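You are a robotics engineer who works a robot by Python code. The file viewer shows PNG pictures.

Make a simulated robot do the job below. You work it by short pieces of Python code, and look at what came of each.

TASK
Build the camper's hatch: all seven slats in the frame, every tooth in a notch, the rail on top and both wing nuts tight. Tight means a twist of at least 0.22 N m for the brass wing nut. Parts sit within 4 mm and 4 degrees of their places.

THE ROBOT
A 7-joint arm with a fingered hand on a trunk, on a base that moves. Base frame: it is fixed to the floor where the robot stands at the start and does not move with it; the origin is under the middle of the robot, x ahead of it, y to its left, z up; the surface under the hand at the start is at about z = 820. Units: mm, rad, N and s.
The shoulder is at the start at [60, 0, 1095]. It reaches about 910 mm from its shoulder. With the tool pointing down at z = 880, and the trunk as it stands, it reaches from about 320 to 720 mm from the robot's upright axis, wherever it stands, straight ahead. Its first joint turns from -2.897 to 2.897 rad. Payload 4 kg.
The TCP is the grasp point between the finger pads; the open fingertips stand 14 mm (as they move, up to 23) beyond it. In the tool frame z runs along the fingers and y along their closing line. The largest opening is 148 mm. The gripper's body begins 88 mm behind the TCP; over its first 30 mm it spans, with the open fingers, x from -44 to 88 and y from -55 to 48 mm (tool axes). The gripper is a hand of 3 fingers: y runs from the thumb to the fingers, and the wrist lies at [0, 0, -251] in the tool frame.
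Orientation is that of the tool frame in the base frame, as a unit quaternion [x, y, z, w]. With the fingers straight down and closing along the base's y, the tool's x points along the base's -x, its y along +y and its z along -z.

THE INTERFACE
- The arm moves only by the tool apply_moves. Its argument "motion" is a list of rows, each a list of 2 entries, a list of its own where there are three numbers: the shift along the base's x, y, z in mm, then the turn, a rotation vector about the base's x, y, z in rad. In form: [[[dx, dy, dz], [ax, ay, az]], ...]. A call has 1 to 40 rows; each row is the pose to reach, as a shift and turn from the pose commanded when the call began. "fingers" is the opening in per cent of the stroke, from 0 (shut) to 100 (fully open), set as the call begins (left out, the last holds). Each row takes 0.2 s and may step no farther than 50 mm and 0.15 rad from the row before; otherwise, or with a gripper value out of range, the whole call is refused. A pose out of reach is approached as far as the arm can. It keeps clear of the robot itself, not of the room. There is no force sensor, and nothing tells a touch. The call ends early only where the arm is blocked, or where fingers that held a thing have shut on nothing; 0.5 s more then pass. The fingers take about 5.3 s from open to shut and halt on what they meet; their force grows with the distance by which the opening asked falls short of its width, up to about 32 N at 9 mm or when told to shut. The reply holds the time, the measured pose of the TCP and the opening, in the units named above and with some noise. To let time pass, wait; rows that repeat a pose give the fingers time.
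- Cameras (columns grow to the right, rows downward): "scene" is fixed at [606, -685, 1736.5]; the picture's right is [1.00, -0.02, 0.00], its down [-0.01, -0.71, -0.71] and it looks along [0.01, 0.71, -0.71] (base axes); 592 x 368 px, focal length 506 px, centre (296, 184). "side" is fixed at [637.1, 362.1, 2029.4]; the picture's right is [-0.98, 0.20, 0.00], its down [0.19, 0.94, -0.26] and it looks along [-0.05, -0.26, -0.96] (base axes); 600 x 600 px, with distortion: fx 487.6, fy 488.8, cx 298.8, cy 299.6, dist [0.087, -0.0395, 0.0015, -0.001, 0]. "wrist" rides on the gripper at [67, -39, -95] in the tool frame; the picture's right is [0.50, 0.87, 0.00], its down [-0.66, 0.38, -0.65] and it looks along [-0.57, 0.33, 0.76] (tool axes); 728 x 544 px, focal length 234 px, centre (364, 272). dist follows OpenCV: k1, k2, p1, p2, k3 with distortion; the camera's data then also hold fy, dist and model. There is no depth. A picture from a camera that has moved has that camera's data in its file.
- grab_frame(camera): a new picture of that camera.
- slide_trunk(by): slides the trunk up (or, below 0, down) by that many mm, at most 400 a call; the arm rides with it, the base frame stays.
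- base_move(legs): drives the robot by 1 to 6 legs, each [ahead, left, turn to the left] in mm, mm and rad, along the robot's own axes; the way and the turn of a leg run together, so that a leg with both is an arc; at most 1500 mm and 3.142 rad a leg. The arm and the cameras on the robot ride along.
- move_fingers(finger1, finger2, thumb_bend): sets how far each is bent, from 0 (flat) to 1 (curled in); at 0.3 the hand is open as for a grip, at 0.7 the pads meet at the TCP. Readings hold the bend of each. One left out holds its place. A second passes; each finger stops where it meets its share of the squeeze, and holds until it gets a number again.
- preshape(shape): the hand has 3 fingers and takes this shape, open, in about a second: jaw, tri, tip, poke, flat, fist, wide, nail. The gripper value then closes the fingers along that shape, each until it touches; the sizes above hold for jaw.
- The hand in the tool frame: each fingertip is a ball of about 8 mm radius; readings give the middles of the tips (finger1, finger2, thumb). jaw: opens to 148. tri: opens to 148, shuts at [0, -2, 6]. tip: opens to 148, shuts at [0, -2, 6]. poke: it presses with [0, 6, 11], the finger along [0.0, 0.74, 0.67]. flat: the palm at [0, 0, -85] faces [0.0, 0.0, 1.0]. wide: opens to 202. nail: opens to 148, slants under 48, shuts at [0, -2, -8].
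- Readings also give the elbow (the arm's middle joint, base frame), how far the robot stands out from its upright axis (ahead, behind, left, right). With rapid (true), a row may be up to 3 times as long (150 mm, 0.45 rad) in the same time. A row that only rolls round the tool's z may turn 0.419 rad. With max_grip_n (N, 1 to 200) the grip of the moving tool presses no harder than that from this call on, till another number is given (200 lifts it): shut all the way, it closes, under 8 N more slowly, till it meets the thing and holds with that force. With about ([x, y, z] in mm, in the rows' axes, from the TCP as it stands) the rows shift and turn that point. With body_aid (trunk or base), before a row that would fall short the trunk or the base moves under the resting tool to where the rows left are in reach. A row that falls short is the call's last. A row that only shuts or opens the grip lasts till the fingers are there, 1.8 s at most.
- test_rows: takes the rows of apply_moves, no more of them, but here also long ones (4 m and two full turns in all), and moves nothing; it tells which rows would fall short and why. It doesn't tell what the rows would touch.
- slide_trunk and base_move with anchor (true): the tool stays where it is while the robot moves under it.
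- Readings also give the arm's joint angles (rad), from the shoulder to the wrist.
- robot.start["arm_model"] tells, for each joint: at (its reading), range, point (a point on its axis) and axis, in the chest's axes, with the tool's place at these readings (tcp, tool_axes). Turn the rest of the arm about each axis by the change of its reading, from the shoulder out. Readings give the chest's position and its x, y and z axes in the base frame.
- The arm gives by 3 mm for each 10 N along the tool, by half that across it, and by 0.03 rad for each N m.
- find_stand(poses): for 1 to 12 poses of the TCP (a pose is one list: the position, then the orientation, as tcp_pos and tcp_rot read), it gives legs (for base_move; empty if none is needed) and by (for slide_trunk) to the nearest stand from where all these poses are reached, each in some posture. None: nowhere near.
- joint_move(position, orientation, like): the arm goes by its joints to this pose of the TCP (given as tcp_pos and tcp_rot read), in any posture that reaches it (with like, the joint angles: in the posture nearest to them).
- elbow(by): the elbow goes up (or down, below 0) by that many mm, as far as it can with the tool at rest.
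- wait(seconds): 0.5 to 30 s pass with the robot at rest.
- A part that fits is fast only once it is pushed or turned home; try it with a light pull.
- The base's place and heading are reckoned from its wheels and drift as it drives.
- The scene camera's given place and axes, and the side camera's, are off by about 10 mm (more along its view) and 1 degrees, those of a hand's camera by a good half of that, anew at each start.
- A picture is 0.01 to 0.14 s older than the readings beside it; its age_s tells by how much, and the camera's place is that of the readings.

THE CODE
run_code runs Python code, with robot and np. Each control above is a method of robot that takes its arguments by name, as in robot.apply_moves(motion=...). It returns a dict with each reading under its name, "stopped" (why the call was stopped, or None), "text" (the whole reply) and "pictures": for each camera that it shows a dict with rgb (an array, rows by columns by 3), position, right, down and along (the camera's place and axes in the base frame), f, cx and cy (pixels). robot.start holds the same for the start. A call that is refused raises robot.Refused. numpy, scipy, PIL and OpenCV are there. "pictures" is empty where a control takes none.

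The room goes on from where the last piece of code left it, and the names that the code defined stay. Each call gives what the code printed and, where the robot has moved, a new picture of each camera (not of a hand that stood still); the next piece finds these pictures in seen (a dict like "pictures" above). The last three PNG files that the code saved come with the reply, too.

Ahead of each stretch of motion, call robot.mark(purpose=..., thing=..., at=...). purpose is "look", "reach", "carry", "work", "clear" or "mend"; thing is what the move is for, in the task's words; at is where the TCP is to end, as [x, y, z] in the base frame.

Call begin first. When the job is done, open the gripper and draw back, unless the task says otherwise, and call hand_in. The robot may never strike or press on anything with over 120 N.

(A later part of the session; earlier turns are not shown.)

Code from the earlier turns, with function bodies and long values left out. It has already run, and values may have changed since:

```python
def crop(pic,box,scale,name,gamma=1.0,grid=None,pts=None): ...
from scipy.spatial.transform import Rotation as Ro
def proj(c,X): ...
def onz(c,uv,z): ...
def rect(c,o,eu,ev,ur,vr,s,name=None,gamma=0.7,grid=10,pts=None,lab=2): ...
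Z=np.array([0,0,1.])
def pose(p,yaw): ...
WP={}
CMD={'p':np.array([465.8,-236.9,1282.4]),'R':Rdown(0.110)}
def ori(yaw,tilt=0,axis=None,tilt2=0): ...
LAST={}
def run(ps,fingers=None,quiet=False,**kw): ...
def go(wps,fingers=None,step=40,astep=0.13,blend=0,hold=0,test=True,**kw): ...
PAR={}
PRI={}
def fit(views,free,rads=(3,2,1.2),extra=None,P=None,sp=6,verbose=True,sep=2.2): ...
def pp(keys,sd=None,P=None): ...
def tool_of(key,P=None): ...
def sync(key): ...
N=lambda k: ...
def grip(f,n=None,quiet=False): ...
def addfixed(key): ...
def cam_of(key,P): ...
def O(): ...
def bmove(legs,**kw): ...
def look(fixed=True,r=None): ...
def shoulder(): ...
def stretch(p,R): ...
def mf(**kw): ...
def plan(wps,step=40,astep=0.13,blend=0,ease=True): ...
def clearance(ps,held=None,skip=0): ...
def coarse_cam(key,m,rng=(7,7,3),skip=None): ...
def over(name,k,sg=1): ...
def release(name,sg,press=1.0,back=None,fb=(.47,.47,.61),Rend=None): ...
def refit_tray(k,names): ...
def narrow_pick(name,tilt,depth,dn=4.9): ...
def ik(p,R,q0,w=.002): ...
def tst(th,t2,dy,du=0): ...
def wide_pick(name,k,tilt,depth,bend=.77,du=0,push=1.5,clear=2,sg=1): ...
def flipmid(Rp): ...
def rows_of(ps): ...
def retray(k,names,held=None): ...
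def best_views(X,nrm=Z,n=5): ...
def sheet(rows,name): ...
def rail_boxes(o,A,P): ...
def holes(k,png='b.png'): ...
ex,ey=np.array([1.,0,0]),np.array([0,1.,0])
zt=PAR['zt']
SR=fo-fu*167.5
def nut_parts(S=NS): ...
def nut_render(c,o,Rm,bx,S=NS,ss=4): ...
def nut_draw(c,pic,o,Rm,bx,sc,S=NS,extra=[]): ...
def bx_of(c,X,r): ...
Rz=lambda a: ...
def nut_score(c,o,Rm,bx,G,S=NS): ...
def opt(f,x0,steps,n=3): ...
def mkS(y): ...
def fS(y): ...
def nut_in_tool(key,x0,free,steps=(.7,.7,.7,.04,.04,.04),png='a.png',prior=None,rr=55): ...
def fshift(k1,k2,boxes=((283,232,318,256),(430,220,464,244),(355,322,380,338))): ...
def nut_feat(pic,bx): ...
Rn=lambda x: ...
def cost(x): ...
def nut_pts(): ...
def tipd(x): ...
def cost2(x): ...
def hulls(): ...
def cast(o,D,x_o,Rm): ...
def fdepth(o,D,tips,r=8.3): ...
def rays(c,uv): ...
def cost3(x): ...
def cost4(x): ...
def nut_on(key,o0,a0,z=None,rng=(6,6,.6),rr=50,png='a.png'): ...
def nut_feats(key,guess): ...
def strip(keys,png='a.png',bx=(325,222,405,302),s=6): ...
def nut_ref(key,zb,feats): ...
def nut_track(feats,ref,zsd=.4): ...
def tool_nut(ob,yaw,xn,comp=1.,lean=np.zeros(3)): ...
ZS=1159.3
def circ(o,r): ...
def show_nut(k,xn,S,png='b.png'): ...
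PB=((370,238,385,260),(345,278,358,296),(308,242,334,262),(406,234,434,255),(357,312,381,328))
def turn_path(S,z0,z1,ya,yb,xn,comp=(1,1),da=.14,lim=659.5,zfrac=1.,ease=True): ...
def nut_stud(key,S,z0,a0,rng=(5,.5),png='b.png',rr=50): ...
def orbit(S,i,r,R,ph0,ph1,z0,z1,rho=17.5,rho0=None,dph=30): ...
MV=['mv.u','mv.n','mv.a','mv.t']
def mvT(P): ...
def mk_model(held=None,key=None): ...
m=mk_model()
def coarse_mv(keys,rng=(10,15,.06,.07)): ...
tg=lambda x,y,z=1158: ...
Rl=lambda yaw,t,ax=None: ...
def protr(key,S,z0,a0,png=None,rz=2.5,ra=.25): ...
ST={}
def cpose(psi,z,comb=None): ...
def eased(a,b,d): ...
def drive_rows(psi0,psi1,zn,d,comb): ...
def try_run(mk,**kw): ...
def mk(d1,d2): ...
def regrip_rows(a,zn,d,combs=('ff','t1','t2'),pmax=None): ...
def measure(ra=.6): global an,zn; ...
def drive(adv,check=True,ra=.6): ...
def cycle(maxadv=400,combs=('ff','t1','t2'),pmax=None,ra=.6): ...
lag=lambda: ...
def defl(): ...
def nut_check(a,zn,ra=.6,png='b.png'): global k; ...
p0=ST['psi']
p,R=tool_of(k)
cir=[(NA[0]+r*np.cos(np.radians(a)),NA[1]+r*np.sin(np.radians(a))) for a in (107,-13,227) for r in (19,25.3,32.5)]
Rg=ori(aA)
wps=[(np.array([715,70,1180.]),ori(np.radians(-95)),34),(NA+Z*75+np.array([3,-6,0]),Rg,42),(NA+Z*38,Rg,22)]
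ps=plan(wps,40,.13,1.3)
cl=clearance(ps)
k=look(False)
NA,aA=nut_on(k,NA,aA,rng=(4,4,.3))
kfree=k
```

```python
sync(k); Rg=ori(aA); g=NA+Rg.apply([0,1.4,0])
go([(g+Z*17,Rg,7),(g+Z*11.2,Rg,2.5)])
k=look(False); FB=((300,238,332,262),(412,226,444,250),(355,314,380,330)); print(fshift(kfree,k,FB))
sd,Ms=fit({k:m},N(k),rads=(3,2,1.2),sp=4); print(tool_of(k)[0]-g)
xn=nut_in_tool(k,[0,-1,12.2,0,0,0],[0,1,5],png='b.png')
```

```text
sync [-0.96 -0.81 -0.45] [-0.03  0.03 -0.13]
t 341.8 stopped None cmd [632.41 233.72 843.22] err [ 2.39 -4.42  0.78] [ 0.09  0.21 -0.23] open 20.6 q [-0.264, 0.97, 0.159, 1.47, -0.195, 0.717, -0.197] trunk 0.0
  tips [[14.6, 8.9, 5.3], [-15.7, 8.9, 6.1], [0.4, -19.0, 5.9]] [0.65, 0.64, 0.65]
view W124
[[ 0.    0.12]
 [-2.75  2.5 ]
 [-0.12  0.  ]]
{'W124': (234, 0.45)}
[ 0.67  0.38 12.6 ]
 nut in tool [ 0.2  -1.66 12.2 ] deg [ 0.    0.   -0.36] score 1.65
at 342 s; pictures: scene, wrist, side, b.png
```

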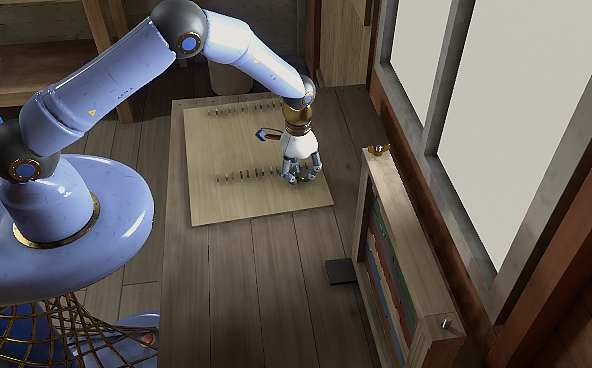

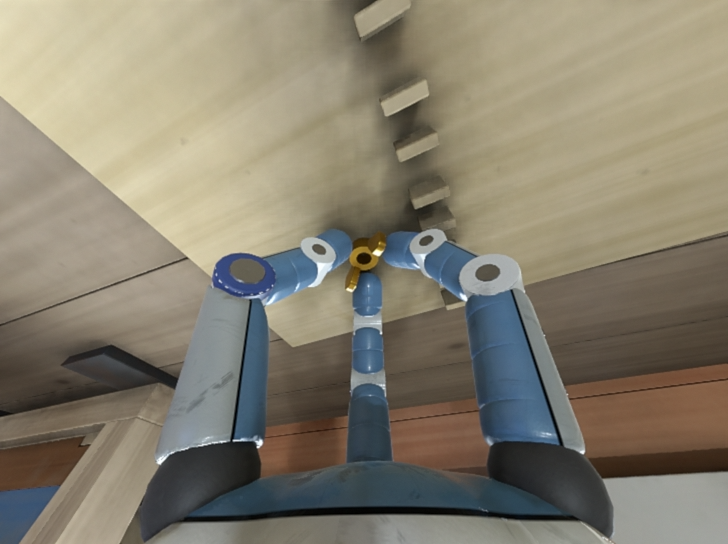

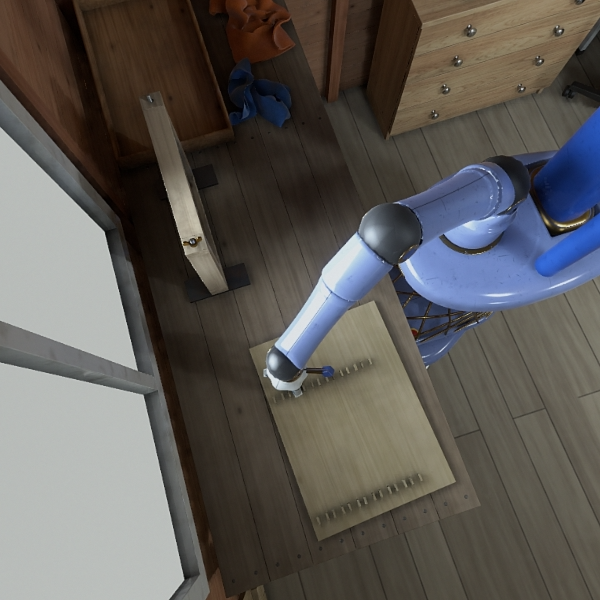

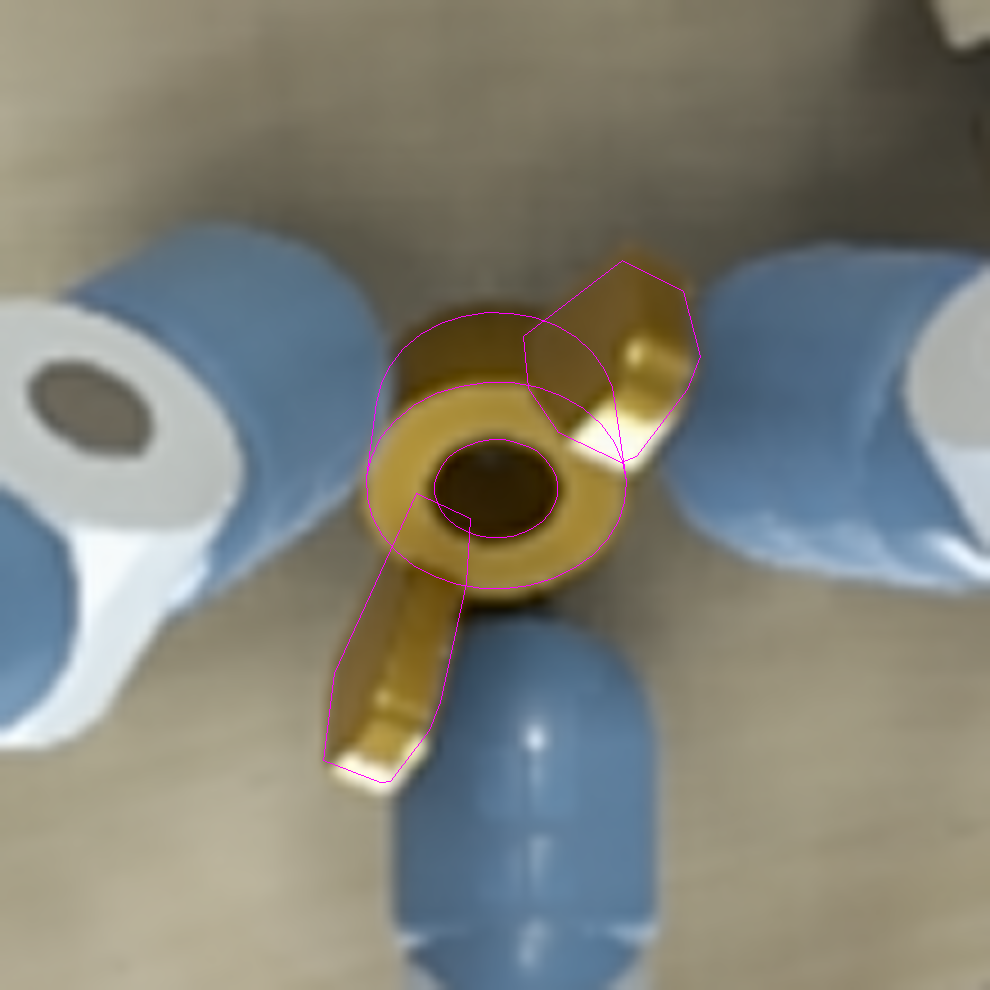

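```python
kopen=k; grip(8.2,4)
k=look(False); sd,Ms=fit({k:m},N(k),rads=(3,2,1.2),sp=4); print(tool_of(k)[0]-g)
g0=[(364,258),(376,253),(349,289)]; f0=nut_feats(kopen,g0); f1=nut_feats(k,g0); print(f0,f1-f0)
REF=nut_ref(kopen,12.4,f0); xn=nut_track(f1,REF); strip([kopen,k,'W97'])
```

```text
t 342.5 stopped None cmd [632.41 233.72 843.22] err [ 3.09 -4.62  0.08] [-0.06  0.15 -0.13] open 19.3 q [-0.265, 0.972, 0.157, 1.47, -0.197, 0.717, -0.195] trunk 0.0
  tips [[12.6, 7.0, 5.1], [-11.2, 6.9, 4.1], [0.6, -16.0, 5.4]] [0.67, 0.68, 0.65]
view W125
{'W125': (233, 0.45)}
[ 0.46  0.33 11.1 ]
[[363.48 258.15]
 [377.04 252.32]
 [349.4  289.49]] [[1.93 3.27]
 [3.01 3.19]
 [1.05 2.77]]
 nut in tool [ 0.17 -1.65 12.4 ] deg [ 0.    0.   -0.43] score 1.644
 nut [-1.3   0.4  12.09] [-0.53 -1.69  1.82]
at 343 s; pictures: scene, wrist, side, a.png
```

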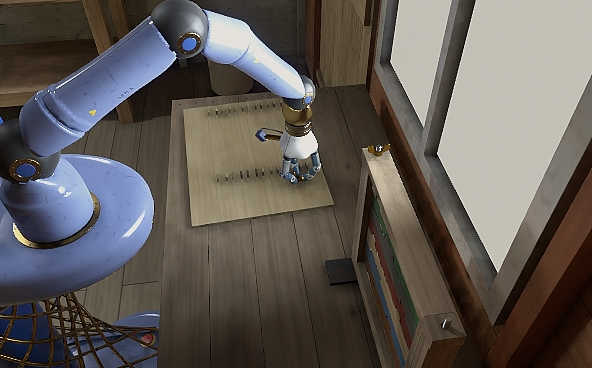

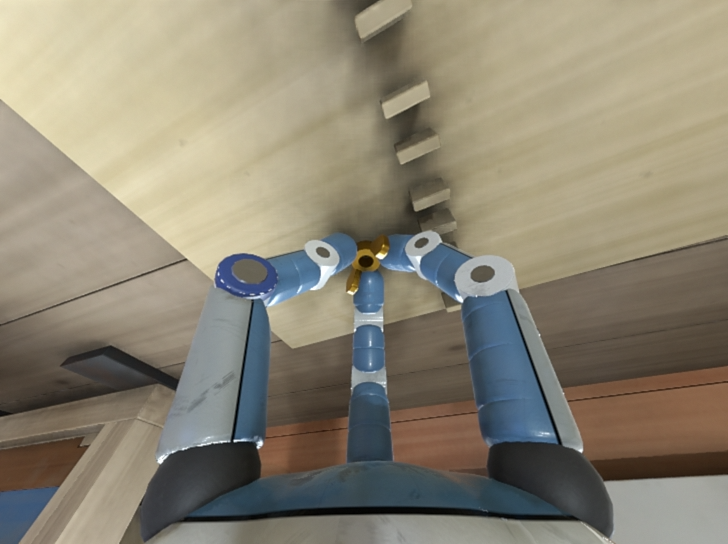

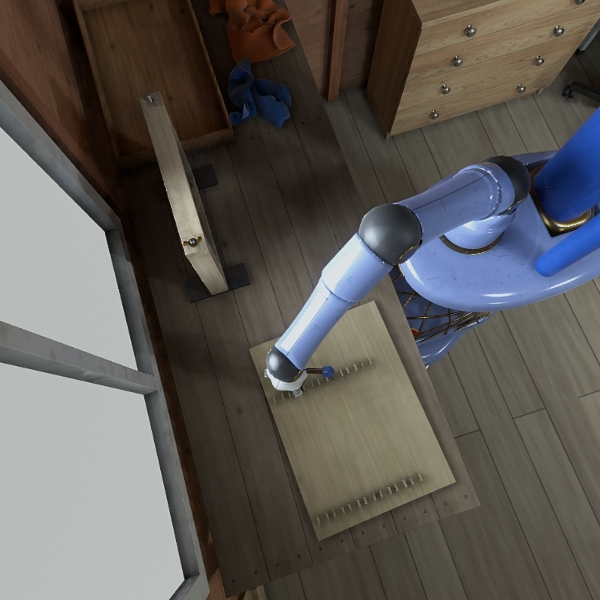

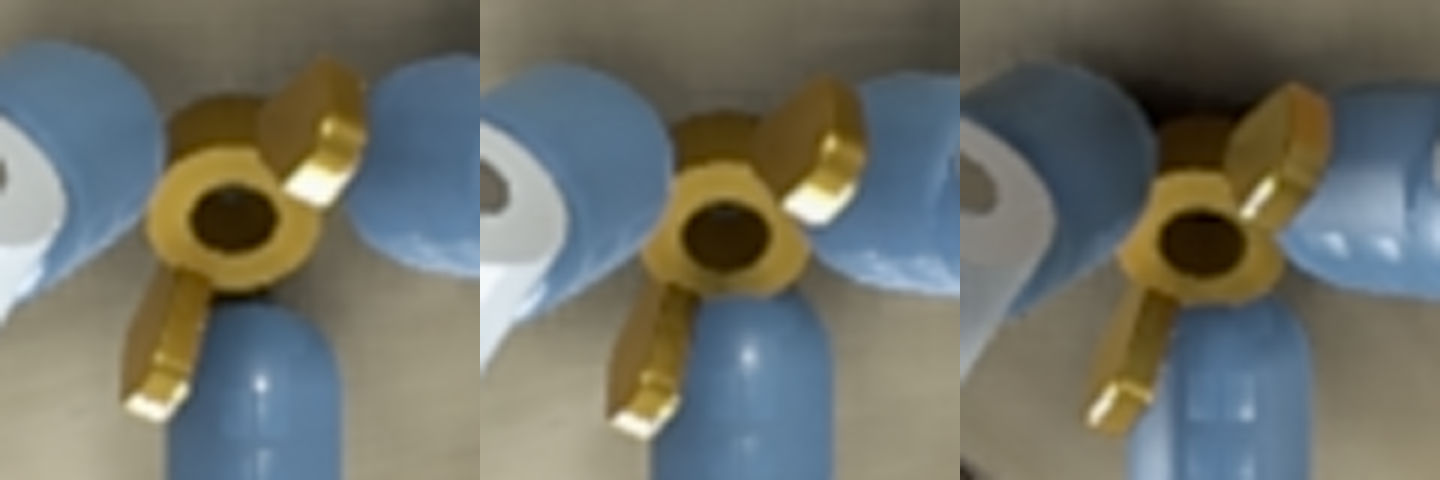

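```python
robot.mark(purpose="carry",thing="wing nut",at=[float(x) for x in SR+Z*1160])
kgrip=k; p=CMD['p']
run([(p+Z*h,CMD['R']) for h in (1,3,7,13,18)])
k=look(False); f2=nut_feats(k,f1); print(f2-f0); f2b=f2.copy(); f2b[0,1]-=.35; xn=nut_track(f2b,REF); strip([kopen,kgrip,k])
```

```text
t 343.9 stopped None cmd [632.41 233.72 861.22] err [ 1.19 -4.02 -1.82] [ 0.    0.   -0.13] open 19.3 q [-0.264, 0.937, 0.162, 1.484, -0.194, 0.738, -0.197] trunk 0.0
  tips [[12.7, 7.1, 5.1], [-11.9, 7.4, 4.9], [0.6, -16.0, 5.4]] [0.67, 0.67, 0.65]
view W126
[[1.42 3.55]
 [1.79 2.66]
 [0.78 2.08]]
 nut [-1.35  0.41 12.4 ] [-1.92 -1.23  0.93]
at 344 s; pictures: scene, wrist, side, a.png
```

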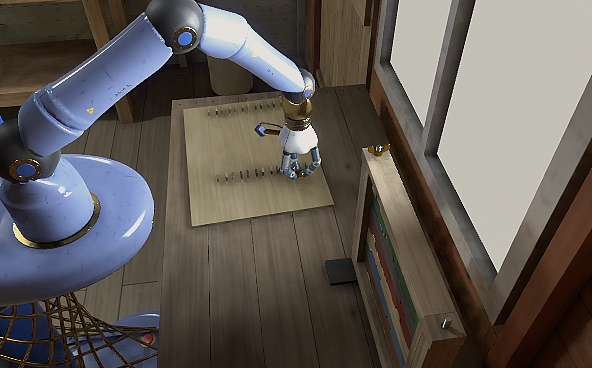

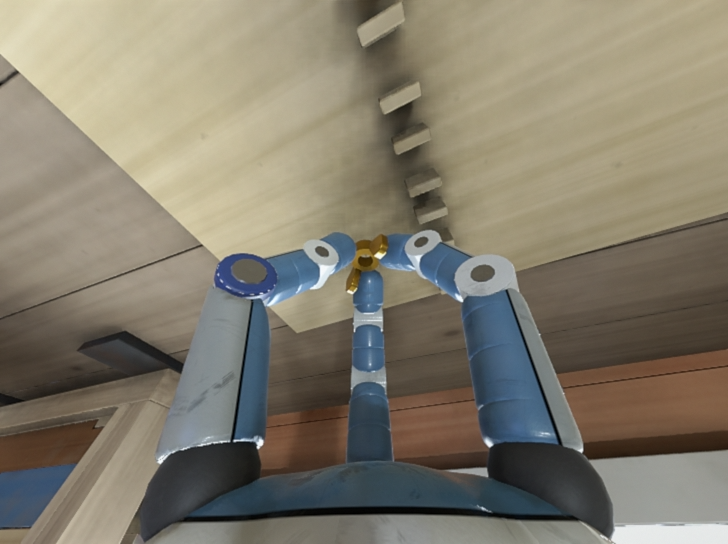

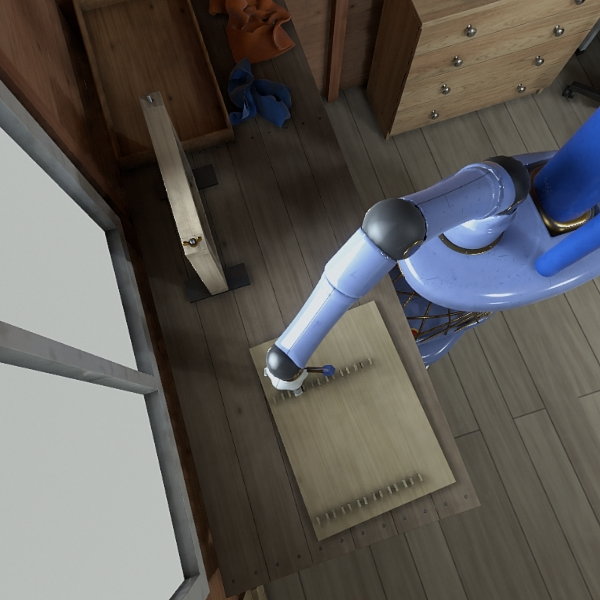

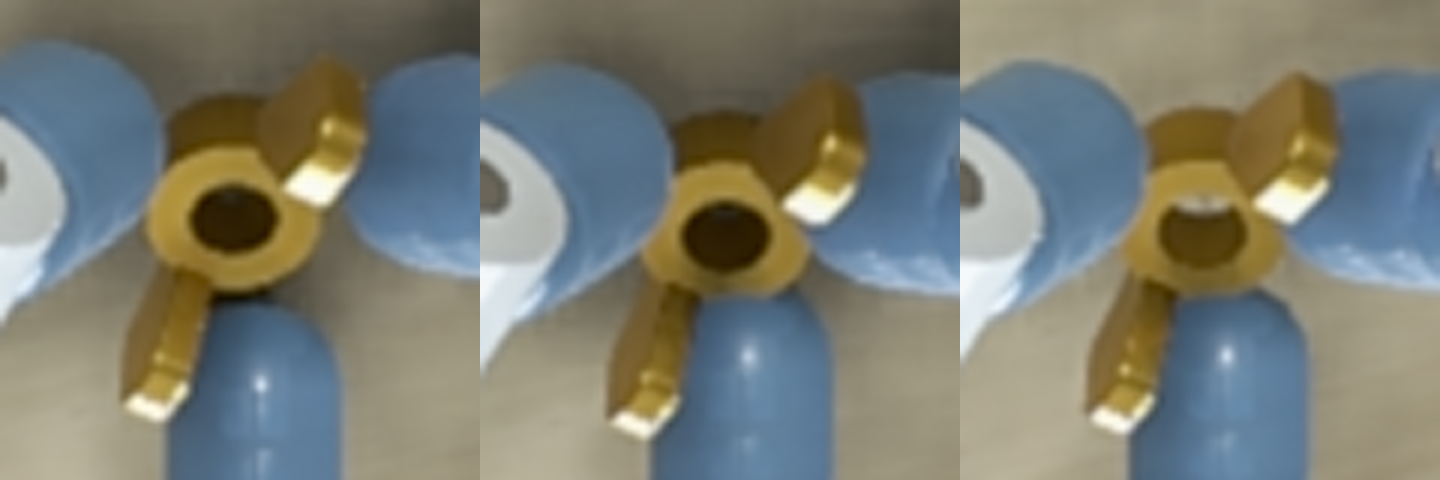

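```python
klift=k; b=np.array(LAST['r']['robot x, y, heading']); print(b)
hd=np.array([np.cos(b[2]),np.sin(b[2]),0]); lf=np.array([-np.sin(b[2]),np.cos(b[2]),0]); b3=np.r_[b[:2],0]
print('right stud from base (ahead,left)',(SR-b3)@hd,(SR-b3)@lf)
for t in (0,2,4,6,8):
    R=Ro.from_rotvec(np.cross(hd*.97-lf*.24,Z)*np.radians(t))*ori(np.radians(-80))
    r=robot.find_stand(poses=[[float(x) for x in np.r_[SR+Z*1173,R.as_quat()]]]); print(t,r['text'][:200])
for dl in (-75,-150,-225,-300,-375):
    r=robot.find_stand(poses=[[float(x) for x in np.r_[b3+hd*690+lf*(dl+s)+Z*890,ori(np.radians(-80)).as_quat()]] for s in (-120,120)]); print(dl,r['text'][:160])
cD=cam_of('DW122',PAR)
for uv in ((480,505),(373,230),(330,110)):
    X=np.ravel(onz(cD,np.array(uv,float),826.3)); print('table edge',(X-b3)@hd,(X-b3)@lf)
```

```text
[ 98.7 -19.7   0.1]
right stud from base (ahead,left) 667.642704927449 -403.56342466913867
0 legs: None
by: None
2 legs: None
by: None
4 legs: None
by: None
6 legs: None
by: None
8 legs: None
by: None
-75 legs: None
by: None
-150 legs: None
by: None
-225 legs: None
by: None
-300 legs: None
by: None
-375 legs: None
by: None
table edge 227.55550532263482 600.4975545336512
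table edge 229.55582251041923 -102.83995847734568
table edge 224.78517979743216 -481.89297484070175
at 344 s; pictures: scene, wrist, side
```

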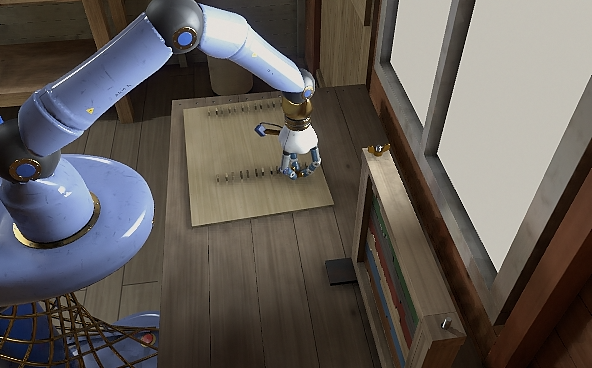

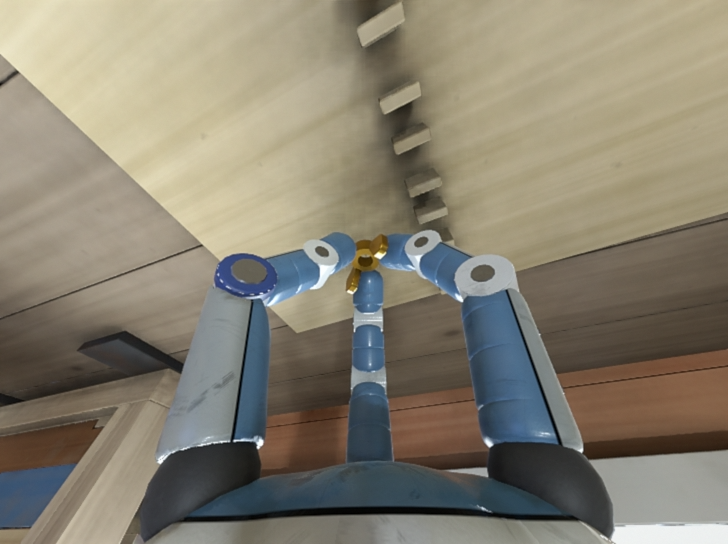

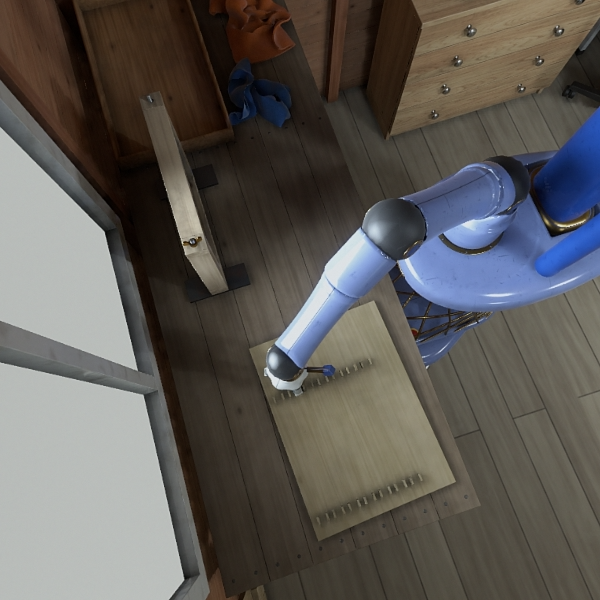

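```python
for dl in (0,-75,-150,-225,-300,-375,-450):
    out=[]
    for d in (665,675,685,695):
        r=robot.find_stand(poses=[pose(b3+hd*d+lf*dl+Z*890,-1.46)]); out.append(r.get('legs'))
    print(dl,out)
crop(WP['W76'],(0,40,300,300),4,'a.png',gamma=.7,grid=20)
crop(WP['W105'],(150,280,420,470),4,'b.png',gamma=.6,grid=20)
```

```text
0 [[], [], [], None]
-75 [[], [], [], None]
-150 [[], [[0.0, 0.0, -0.262]], [[0.0, -225.0, 0.0]], None]
-225 [[[0.0, -225.0, 0.0]], [[0.0, -225.0, 0.0]], [[0.0, -225.0, 0.0]], None]
-300 [[[0.0, -225.0, 0.0]], [[0.0, -225.0, 0.0]], [[0.0, -225.0, 0.0]], None]
-375 [[[0.0, -225.0, 0.0]], [[0.0, -225.0, 0.0]], None, None]
-450 [None, None, None, None]
at 344 s; pictures: scene, wrist, side, a.png, b.png
```

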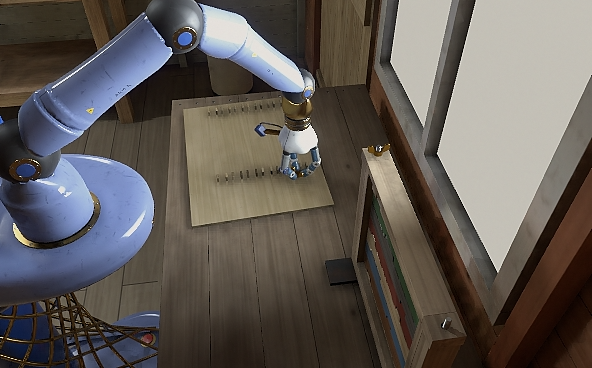

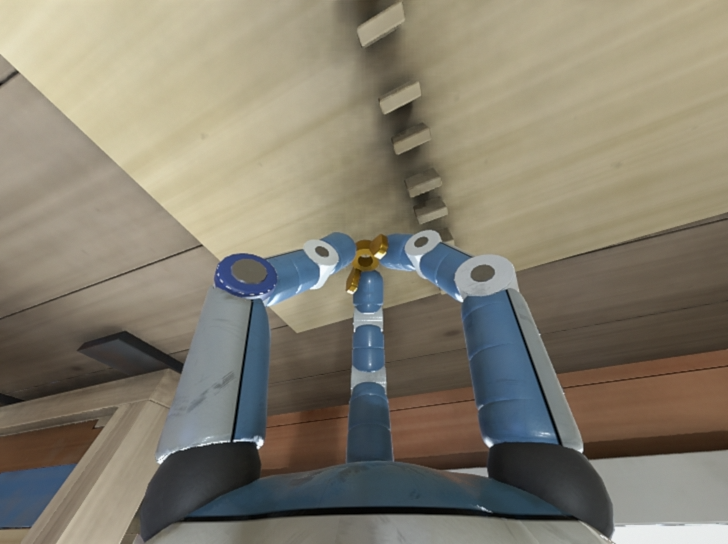

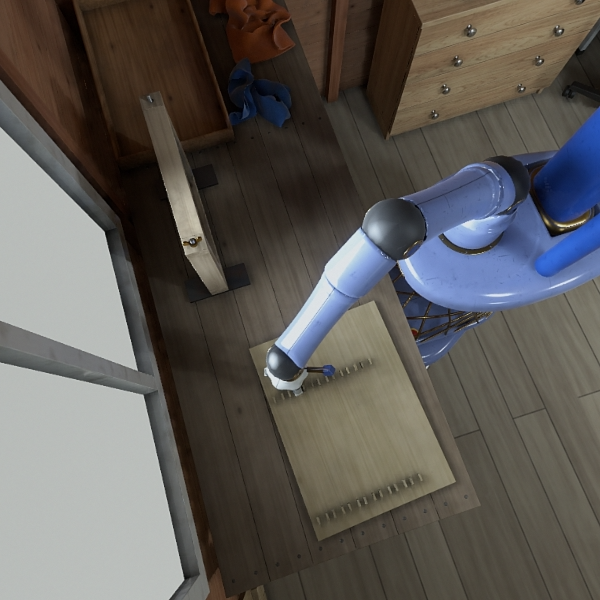

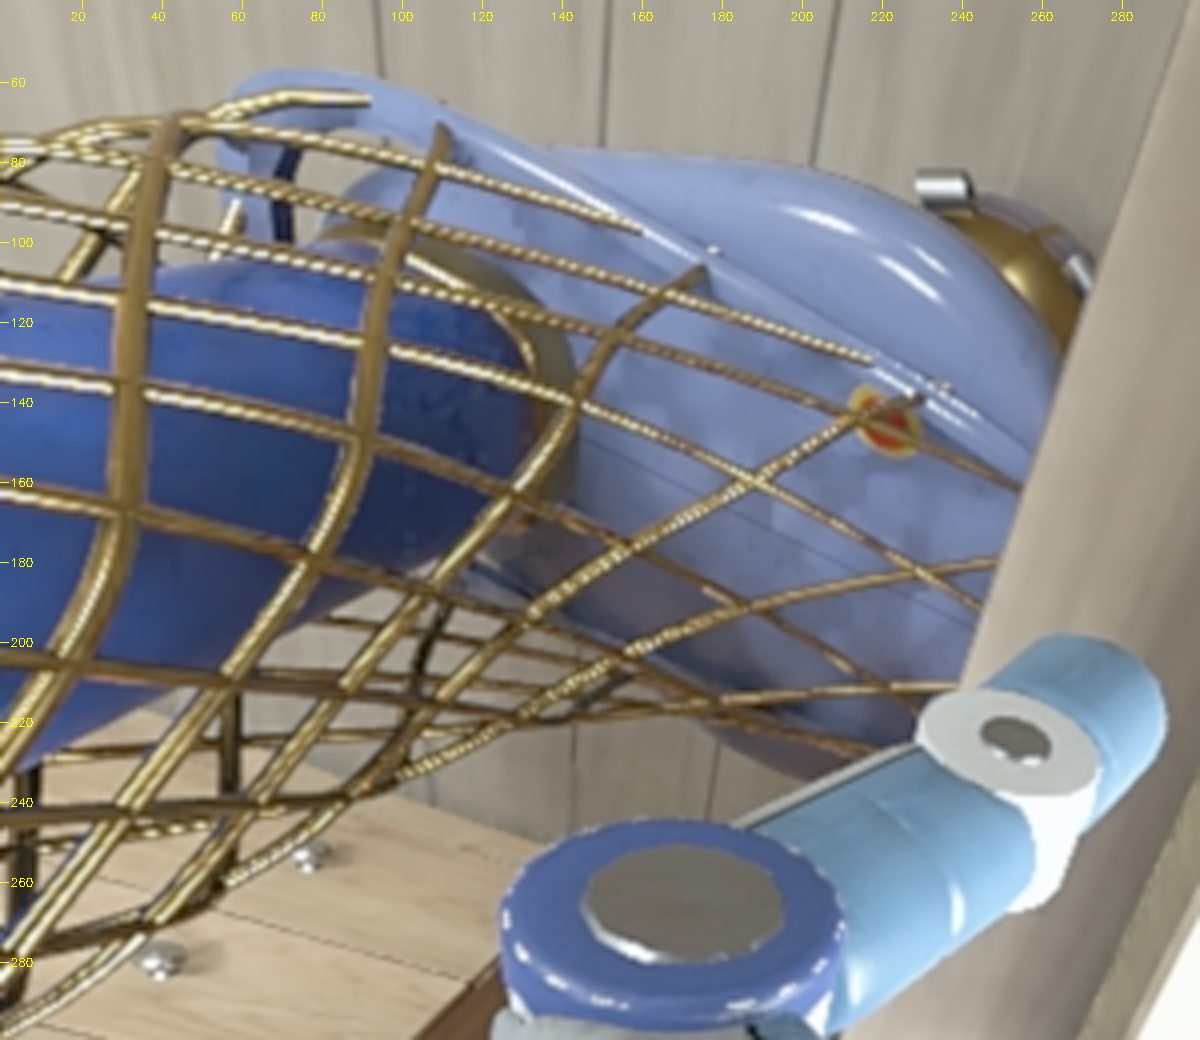

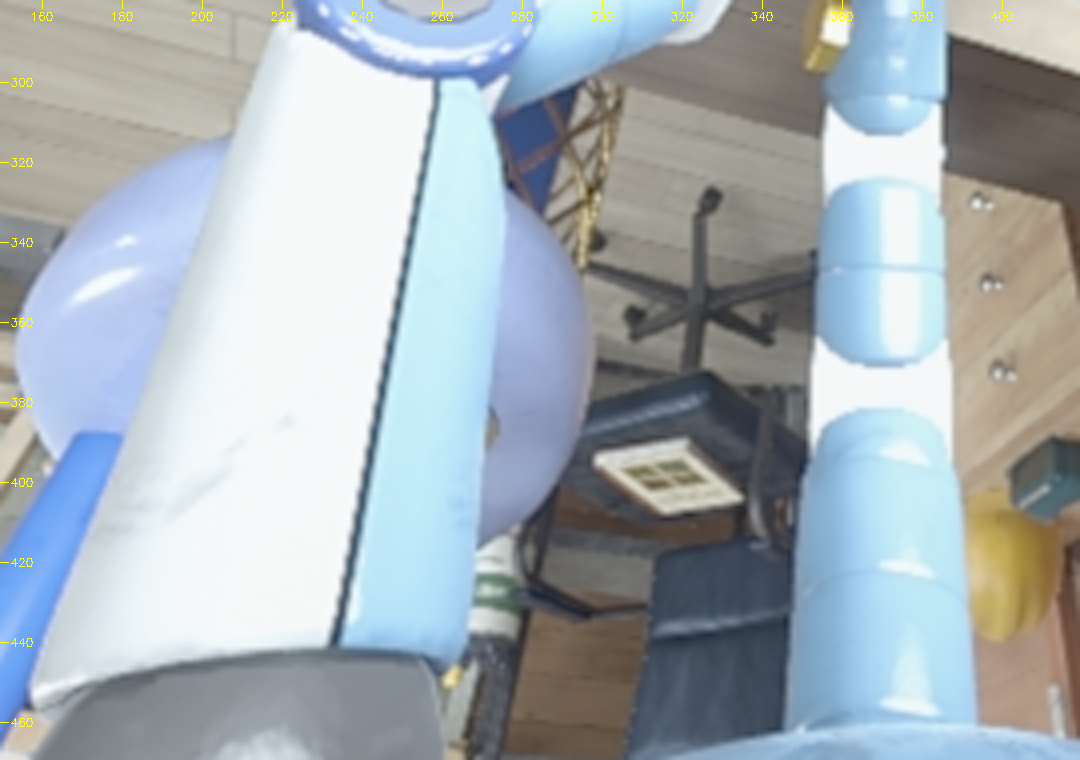

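```python
sd,Ms=fit({k:m},N(k)+O(),rads=(3,2,1.2),sp=4); sync(k)
pw=SR+lf*230-hd*72+Z*1188; Rw=Rl(48,5,np.cross(hd*.97-lf*.24,Z)); print(stretch(pw,Rw))
wps=[(CMD['p']+np.array([0,-8,45]),None,25),(np.array([650,20,1150.]),Rl(20,3),40),(pw,Rw,40)]
ps=plan(wps,40,.13,1.5); cl=clearance(ps); print(min(cl[2:]),max(stretch(*q) for q in ps)); assert min(cl[2:])[0]>25
go(wps,blend=1.5)
r=bmove([[-20,-20,0],[0,-188,0]]); assert r['stopped'] is None
b=np.array(r['robot x, y, heading']); d=b3+hd*.5-lf*228-np.r_[b[:2],0]; leg=[float(d@[np.cos(b[2]),np.sin(b[2]),0]),float(d@[-np.sin(b[2]),np.cos(b[2]),0]),0]; print(leg)
r=bmove([leg]); b=np.array(r['robot x, y, heading']); print((np.r_[b[:2],0]-b3)@hd,(np.r_[b[:2],0]-b3)@lf)
for a in O(): PRI[a]=(PRI[a][0],PRI[a][1]*2)
k=look(); addfixed(k); coarse_cam(k,m,(10,10,3)); sd,Ms=fit({k:m},N(k)+O(),rads=(3,2,1.2),sp=4); pp(O(),sd); strip([klift,k])
```

```text
{'W126': (253, 0.45)}
sync [ 0.01  0.16 -2.1 ] [-0.12  0.06 -0.1 ]
609.8997631294089
(47, 'rail') 609.8997631294089
t 347.8 stopped None cmd [ 709.03 -131.1  1188.  ] err [-0.73 -4.4   1.4 ] [-0.19  0.16  0.09] open 16.5 q [0.581, 0.621, 0.49, 1.028, -0.288, 1.466, -2.468] trunk 0.0
  tips [[12.7, 7.1, 5.1], [-11.9, 7.4, 4.9], [0.3, -16.0, 6.5]] [0.67, 0.67, 0.65]
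{'stopped': None, 'time': 350.2, 'tcp_pos': [712.1, -340.3, 1188.7], 'tcp_rot': [-0.407, 0.912, -0.024, 0.035], 'opening': 16.4, 'bend': [0.67, 0.67, 0.65], 'fingertips': [[12.7, 7.1, 5.1], [-11.9, 7.4, 4.9], [0.3, -16.0, 6.5]], 'joint angles': [0.579, 0.621, 0.49, 1.028, -0.288, 1.464, -2.466], 'trunk travel left (down, up)': [-590.0, 0.0], 'robot x, y, heading': [104.8, -230.9, 0.105]}
[16.11286872789442, -17.3243910171465, 0]
{'stopped': None, 'time': 351.4, 'tcp_pos': [729.4, -355.3, 1188.4], 'tcp_rot': [-0.407, 0.912, -0.024, 0.035], 'opening': 16.4, 'bend': [0.67, 0.67, 0.65], 'fingertips': [[12.7, 7.1, 5.1], [-11.9, 7.4, 4.9], [0.3, -16.0, 6.5]], 'joint angles': [0.579, 0.621, 0.49, 1.028, -0.288, 1.466, -2.466], 'trunk travel left (down, up)': [-590.0, 0.0], 'robot x, y, heading': [123.5, -242.3, 0.108]}
1.7812833340534138 -223.97014763062472
view W127
coarse cam 3.94 -> 5.21 [ 0.89 -5.98  0.39]
{'W127': (710, 0.29)}
B5:o0=0.50±0.89  B5:o1=-2.54±1.16  B5:o2=0.10±0.08
at 351 s; pictures: scene, wrist, side, a.png
```

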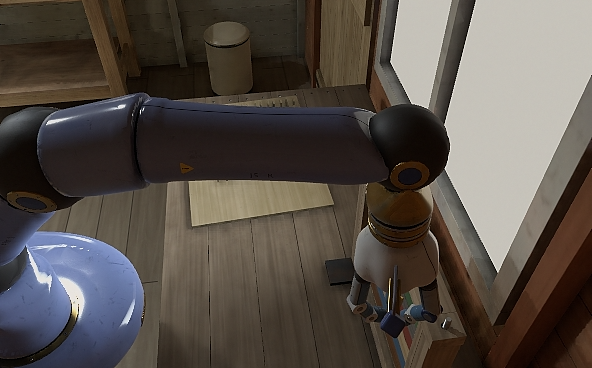

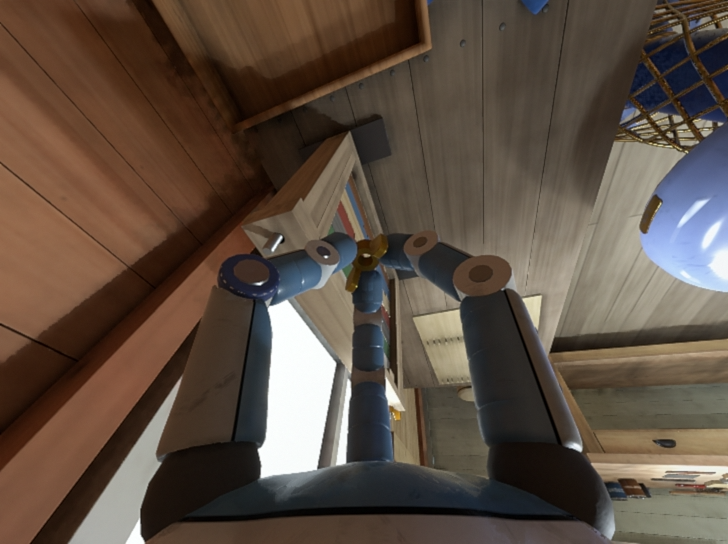

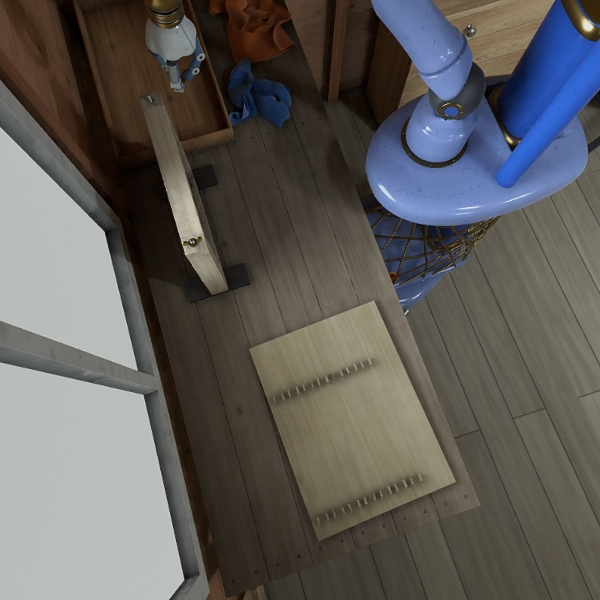

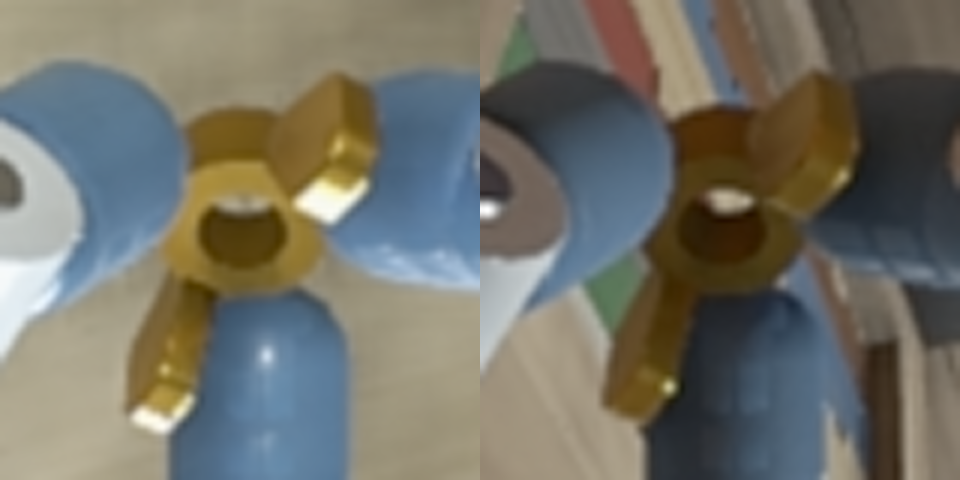

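```python
sync(k); f_,Rm=mvT(PAR); SRm=f_(SR+Z*ZS)*[1,1,0]; print(SRm-SR)
dR=SRm-shoulder(); dR[2]=0; print(np.linalg.norm(dR)); dR/=np.linalg.norm(dR); axR=np.cross(dR,Z)
xn=np.array([-1.25,.3,12.2,np.radians(-1.5),0,0])
def npose(S,zb,psi,lim=660.5,t0=0):
    for t in np.arange(t0,14,.05):
        R=Rl(psi,t,axR); p=S+Z*zb-R.apply(xn[:3])
        if stretch(p,R)<=lim: break
    npose.t=t; return p,R
q=npose(SRm,ZS+16,46,659); print(npose.t)
go([(q[0]-dR*14+Z*1,q[1],18),q+(7,)])
k=look(); addfixed(k); coarse_cam(k,m,(3,3,2)); sd,Ms=fit({k:m},N(k)+O(),rads=(3,2,1.2),sp=4); p,R=tool_of(k); print('nut-stud',p+R@xn[:3]-SRm-Z*ZS)
show_nut(k,xn,SRm); print(proj(cam_of(k,PAR),np.array([SRm+Z*ZS]))); crop(WP[k],(350,210,395,255),20,'a.png',gamma=.7,grid=5)
```

```text
sync [ 0.37 -3.68  0.62] [ 0.03 -0.14  0.04]
[-0.24 -0.75  0.  ]
634.5988861291934
8.3
t 353.4 stopped None cmd [ 801.67 -354.02 1187.31] err [-1.87  0.52  0.39] [0.03 0.19 0.03] open 17.4 q [0.4, 0.923, 0.44, 0.461, -0.367, 1.649, -2.473] trunk 0.0
  tips [[12.8, 7.2, 5.8], [-11.9, 7.4, 4.9], [0.3, -16.0, 6.5]] [0.67, 0.67, 0.65]
view W128
coarse cam 5.17 -> 5.49 [ 1.13  0.53 -1.98]
{'W128': (526, 0.3)}
nut-stud [-0.44  0.29 16.11]
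[[367.9  237.32]]
at 353 s; pictures: scene, wrist, side, b.png, a.png
```

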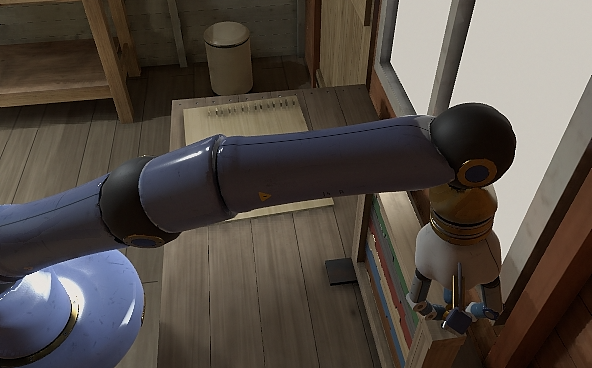

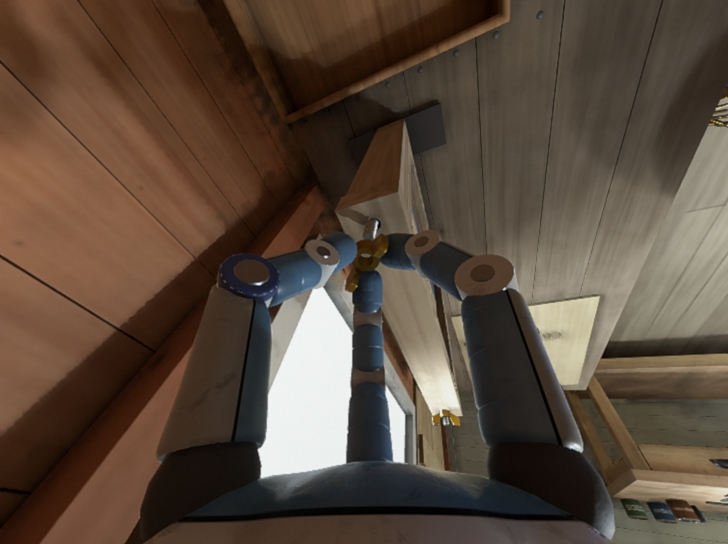

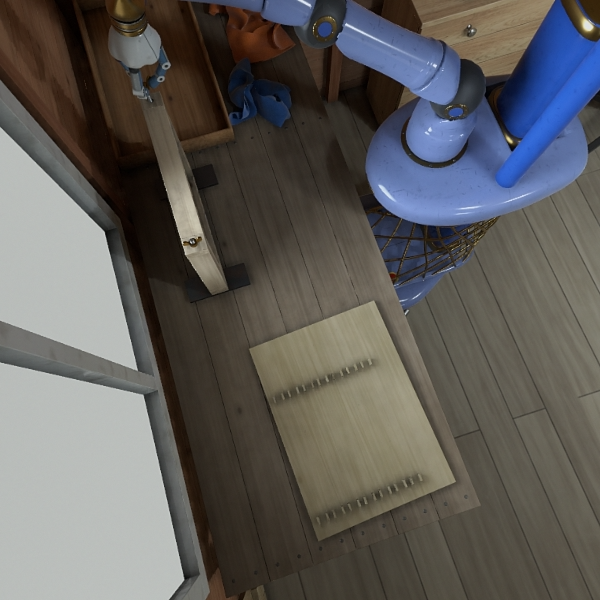

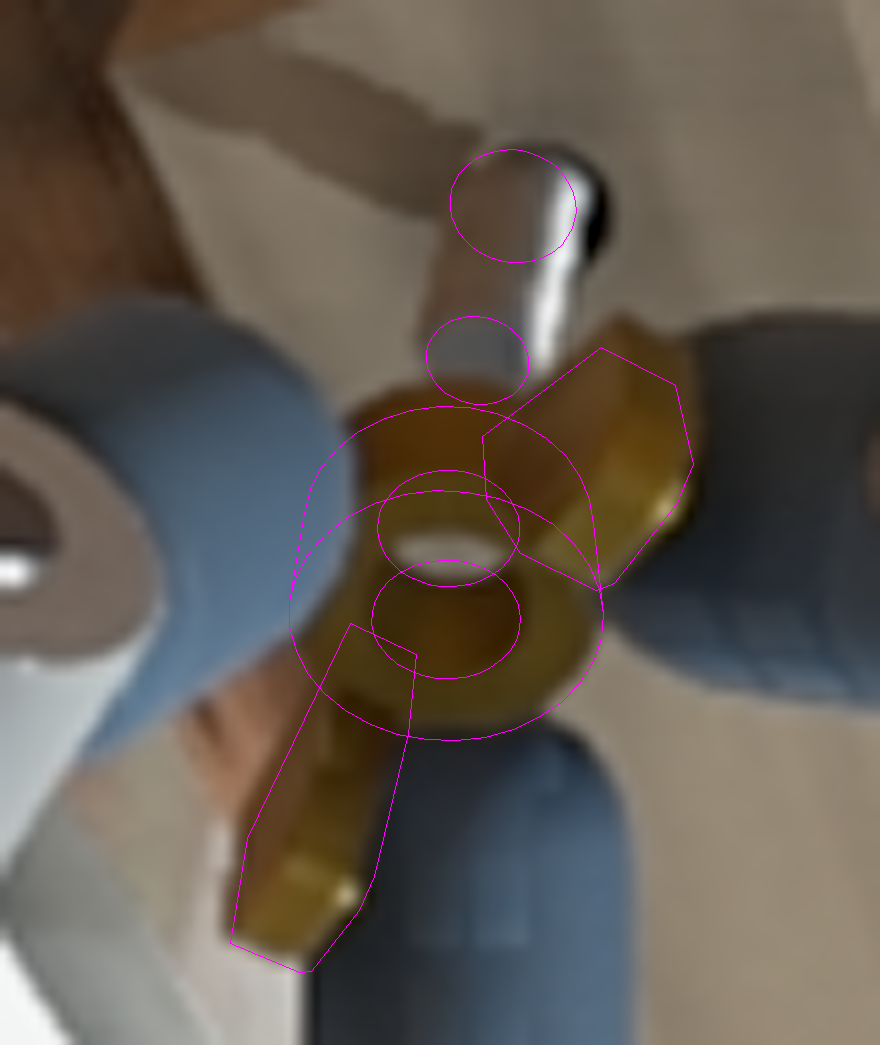

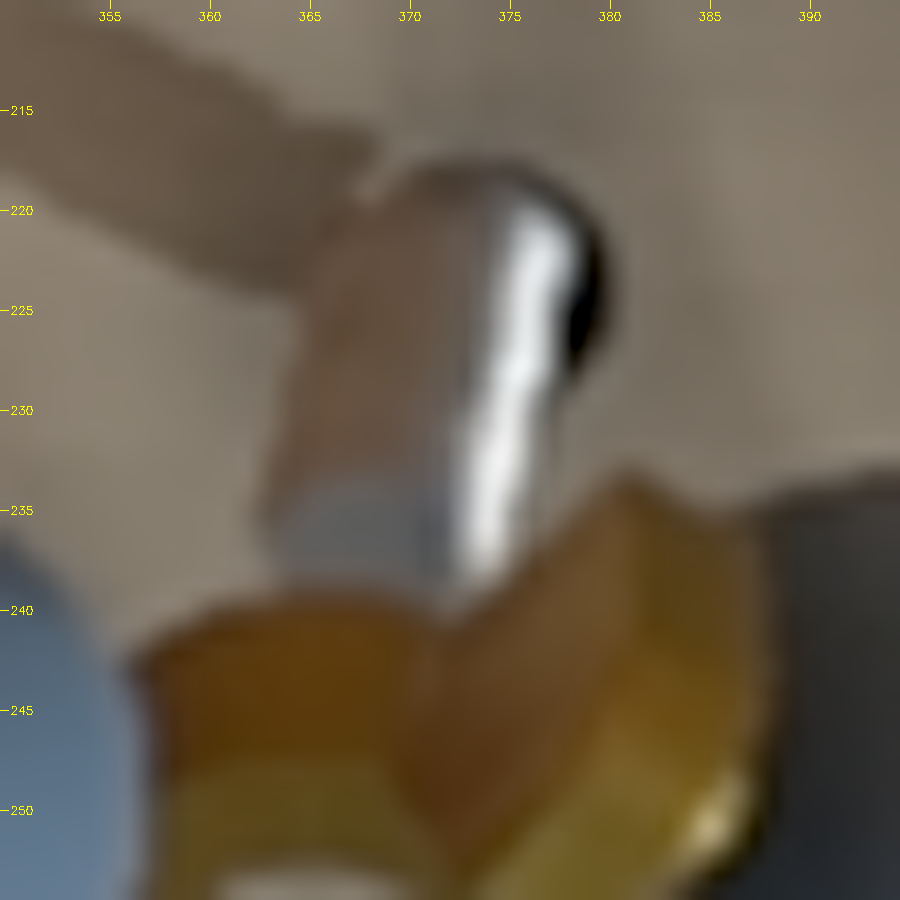

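```python
xn[:2]=[-.8,.05]; sync(k); khov=k
go([npose(SRm,ZS+5,46,660)+(7,),npose(SRm,ZS+1.8,46,660.5)+(2.5,)]); print(npose.t)
k=look(); sd,Ms=fit({k:m},N(k),rads=(3,2,1.2),sp=4); p,R=tool_of(k); e=p+R@xn[:3]-SRm-Z*ZS; print('nut-stud',e); kab=k
assert np.linalg.norm(e[:2])<2.5 and e[2]>-1
sync(k); run([npose(SRm,ZS+dz,46,660.5) for dz in np.linspace(e[2],-2.5,6)[1:]]); print(npose.t)
k=look(); sd,Ms=fit({k:m},N(k),rads=(3,2,1.2),sp=4); p,R=tool_of(k); print('nut-stud',p+R@xn[:3]-SRm-Z*ZS)
print(fshift(kab,k,PB)); show_nut(k,xn,SRm); strip([kab,k],bx=(315,200,415,302),s=7)
```

```text
sync [-0.41  0.28  0.11] [0.03 0.14 0.05]
t 354.6 stopped None cmd [ 802.18 -353.59 1173.18] err [1.02 0.09 0.22] [-0.25  0.06  0.08] open 17.7 q [0.375, 0.984, 0.429, 0.38, -0.377, 1.693, -2.485] trunk 0.0
  tips [[12.8, 7.2, 5.8], [-11.9, 7.4, 4.9], [0.3, -16.0, 6.5]] [0.67, 0.67, 0.65]
6.5
view W129
{'W129': (502, 0.33)}
nut-stud [ 1.36 -0.23  1.84]
sync [ 1.37 -0.19  0.04] [-0.2   0.07 -0.03]
t 355.8 stopped None cmd [ 802.31 -353.62 1168.9 ] err [-1.41 -0.78  1.  ] [ 0.18 -0.1   0.  ] open 17.8 q [0.382, 0.986, 0.431, 0.386, -0.37, 1.695, -2.485] trunk 0.0
  tips [[12.8, 7.2, 5.8], [-11.9, 7.4, 4.9], [0.3, -16.0, 6.5]] [0.67, 0.68, 0.65]
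5.8500000000000005
view W130
{'W130': (541, 0.38)}
nut-stud [-0.86 -0.82 -0.98]
[[-2.88  2.38]
 [-0.75  1.12]
 [ 0.12  0.  ]
 [ 0.12  0.  ]
 [-0.38  0.12]]
at 356 s; pictures: scene, wrist, side, b.png, a.png
```

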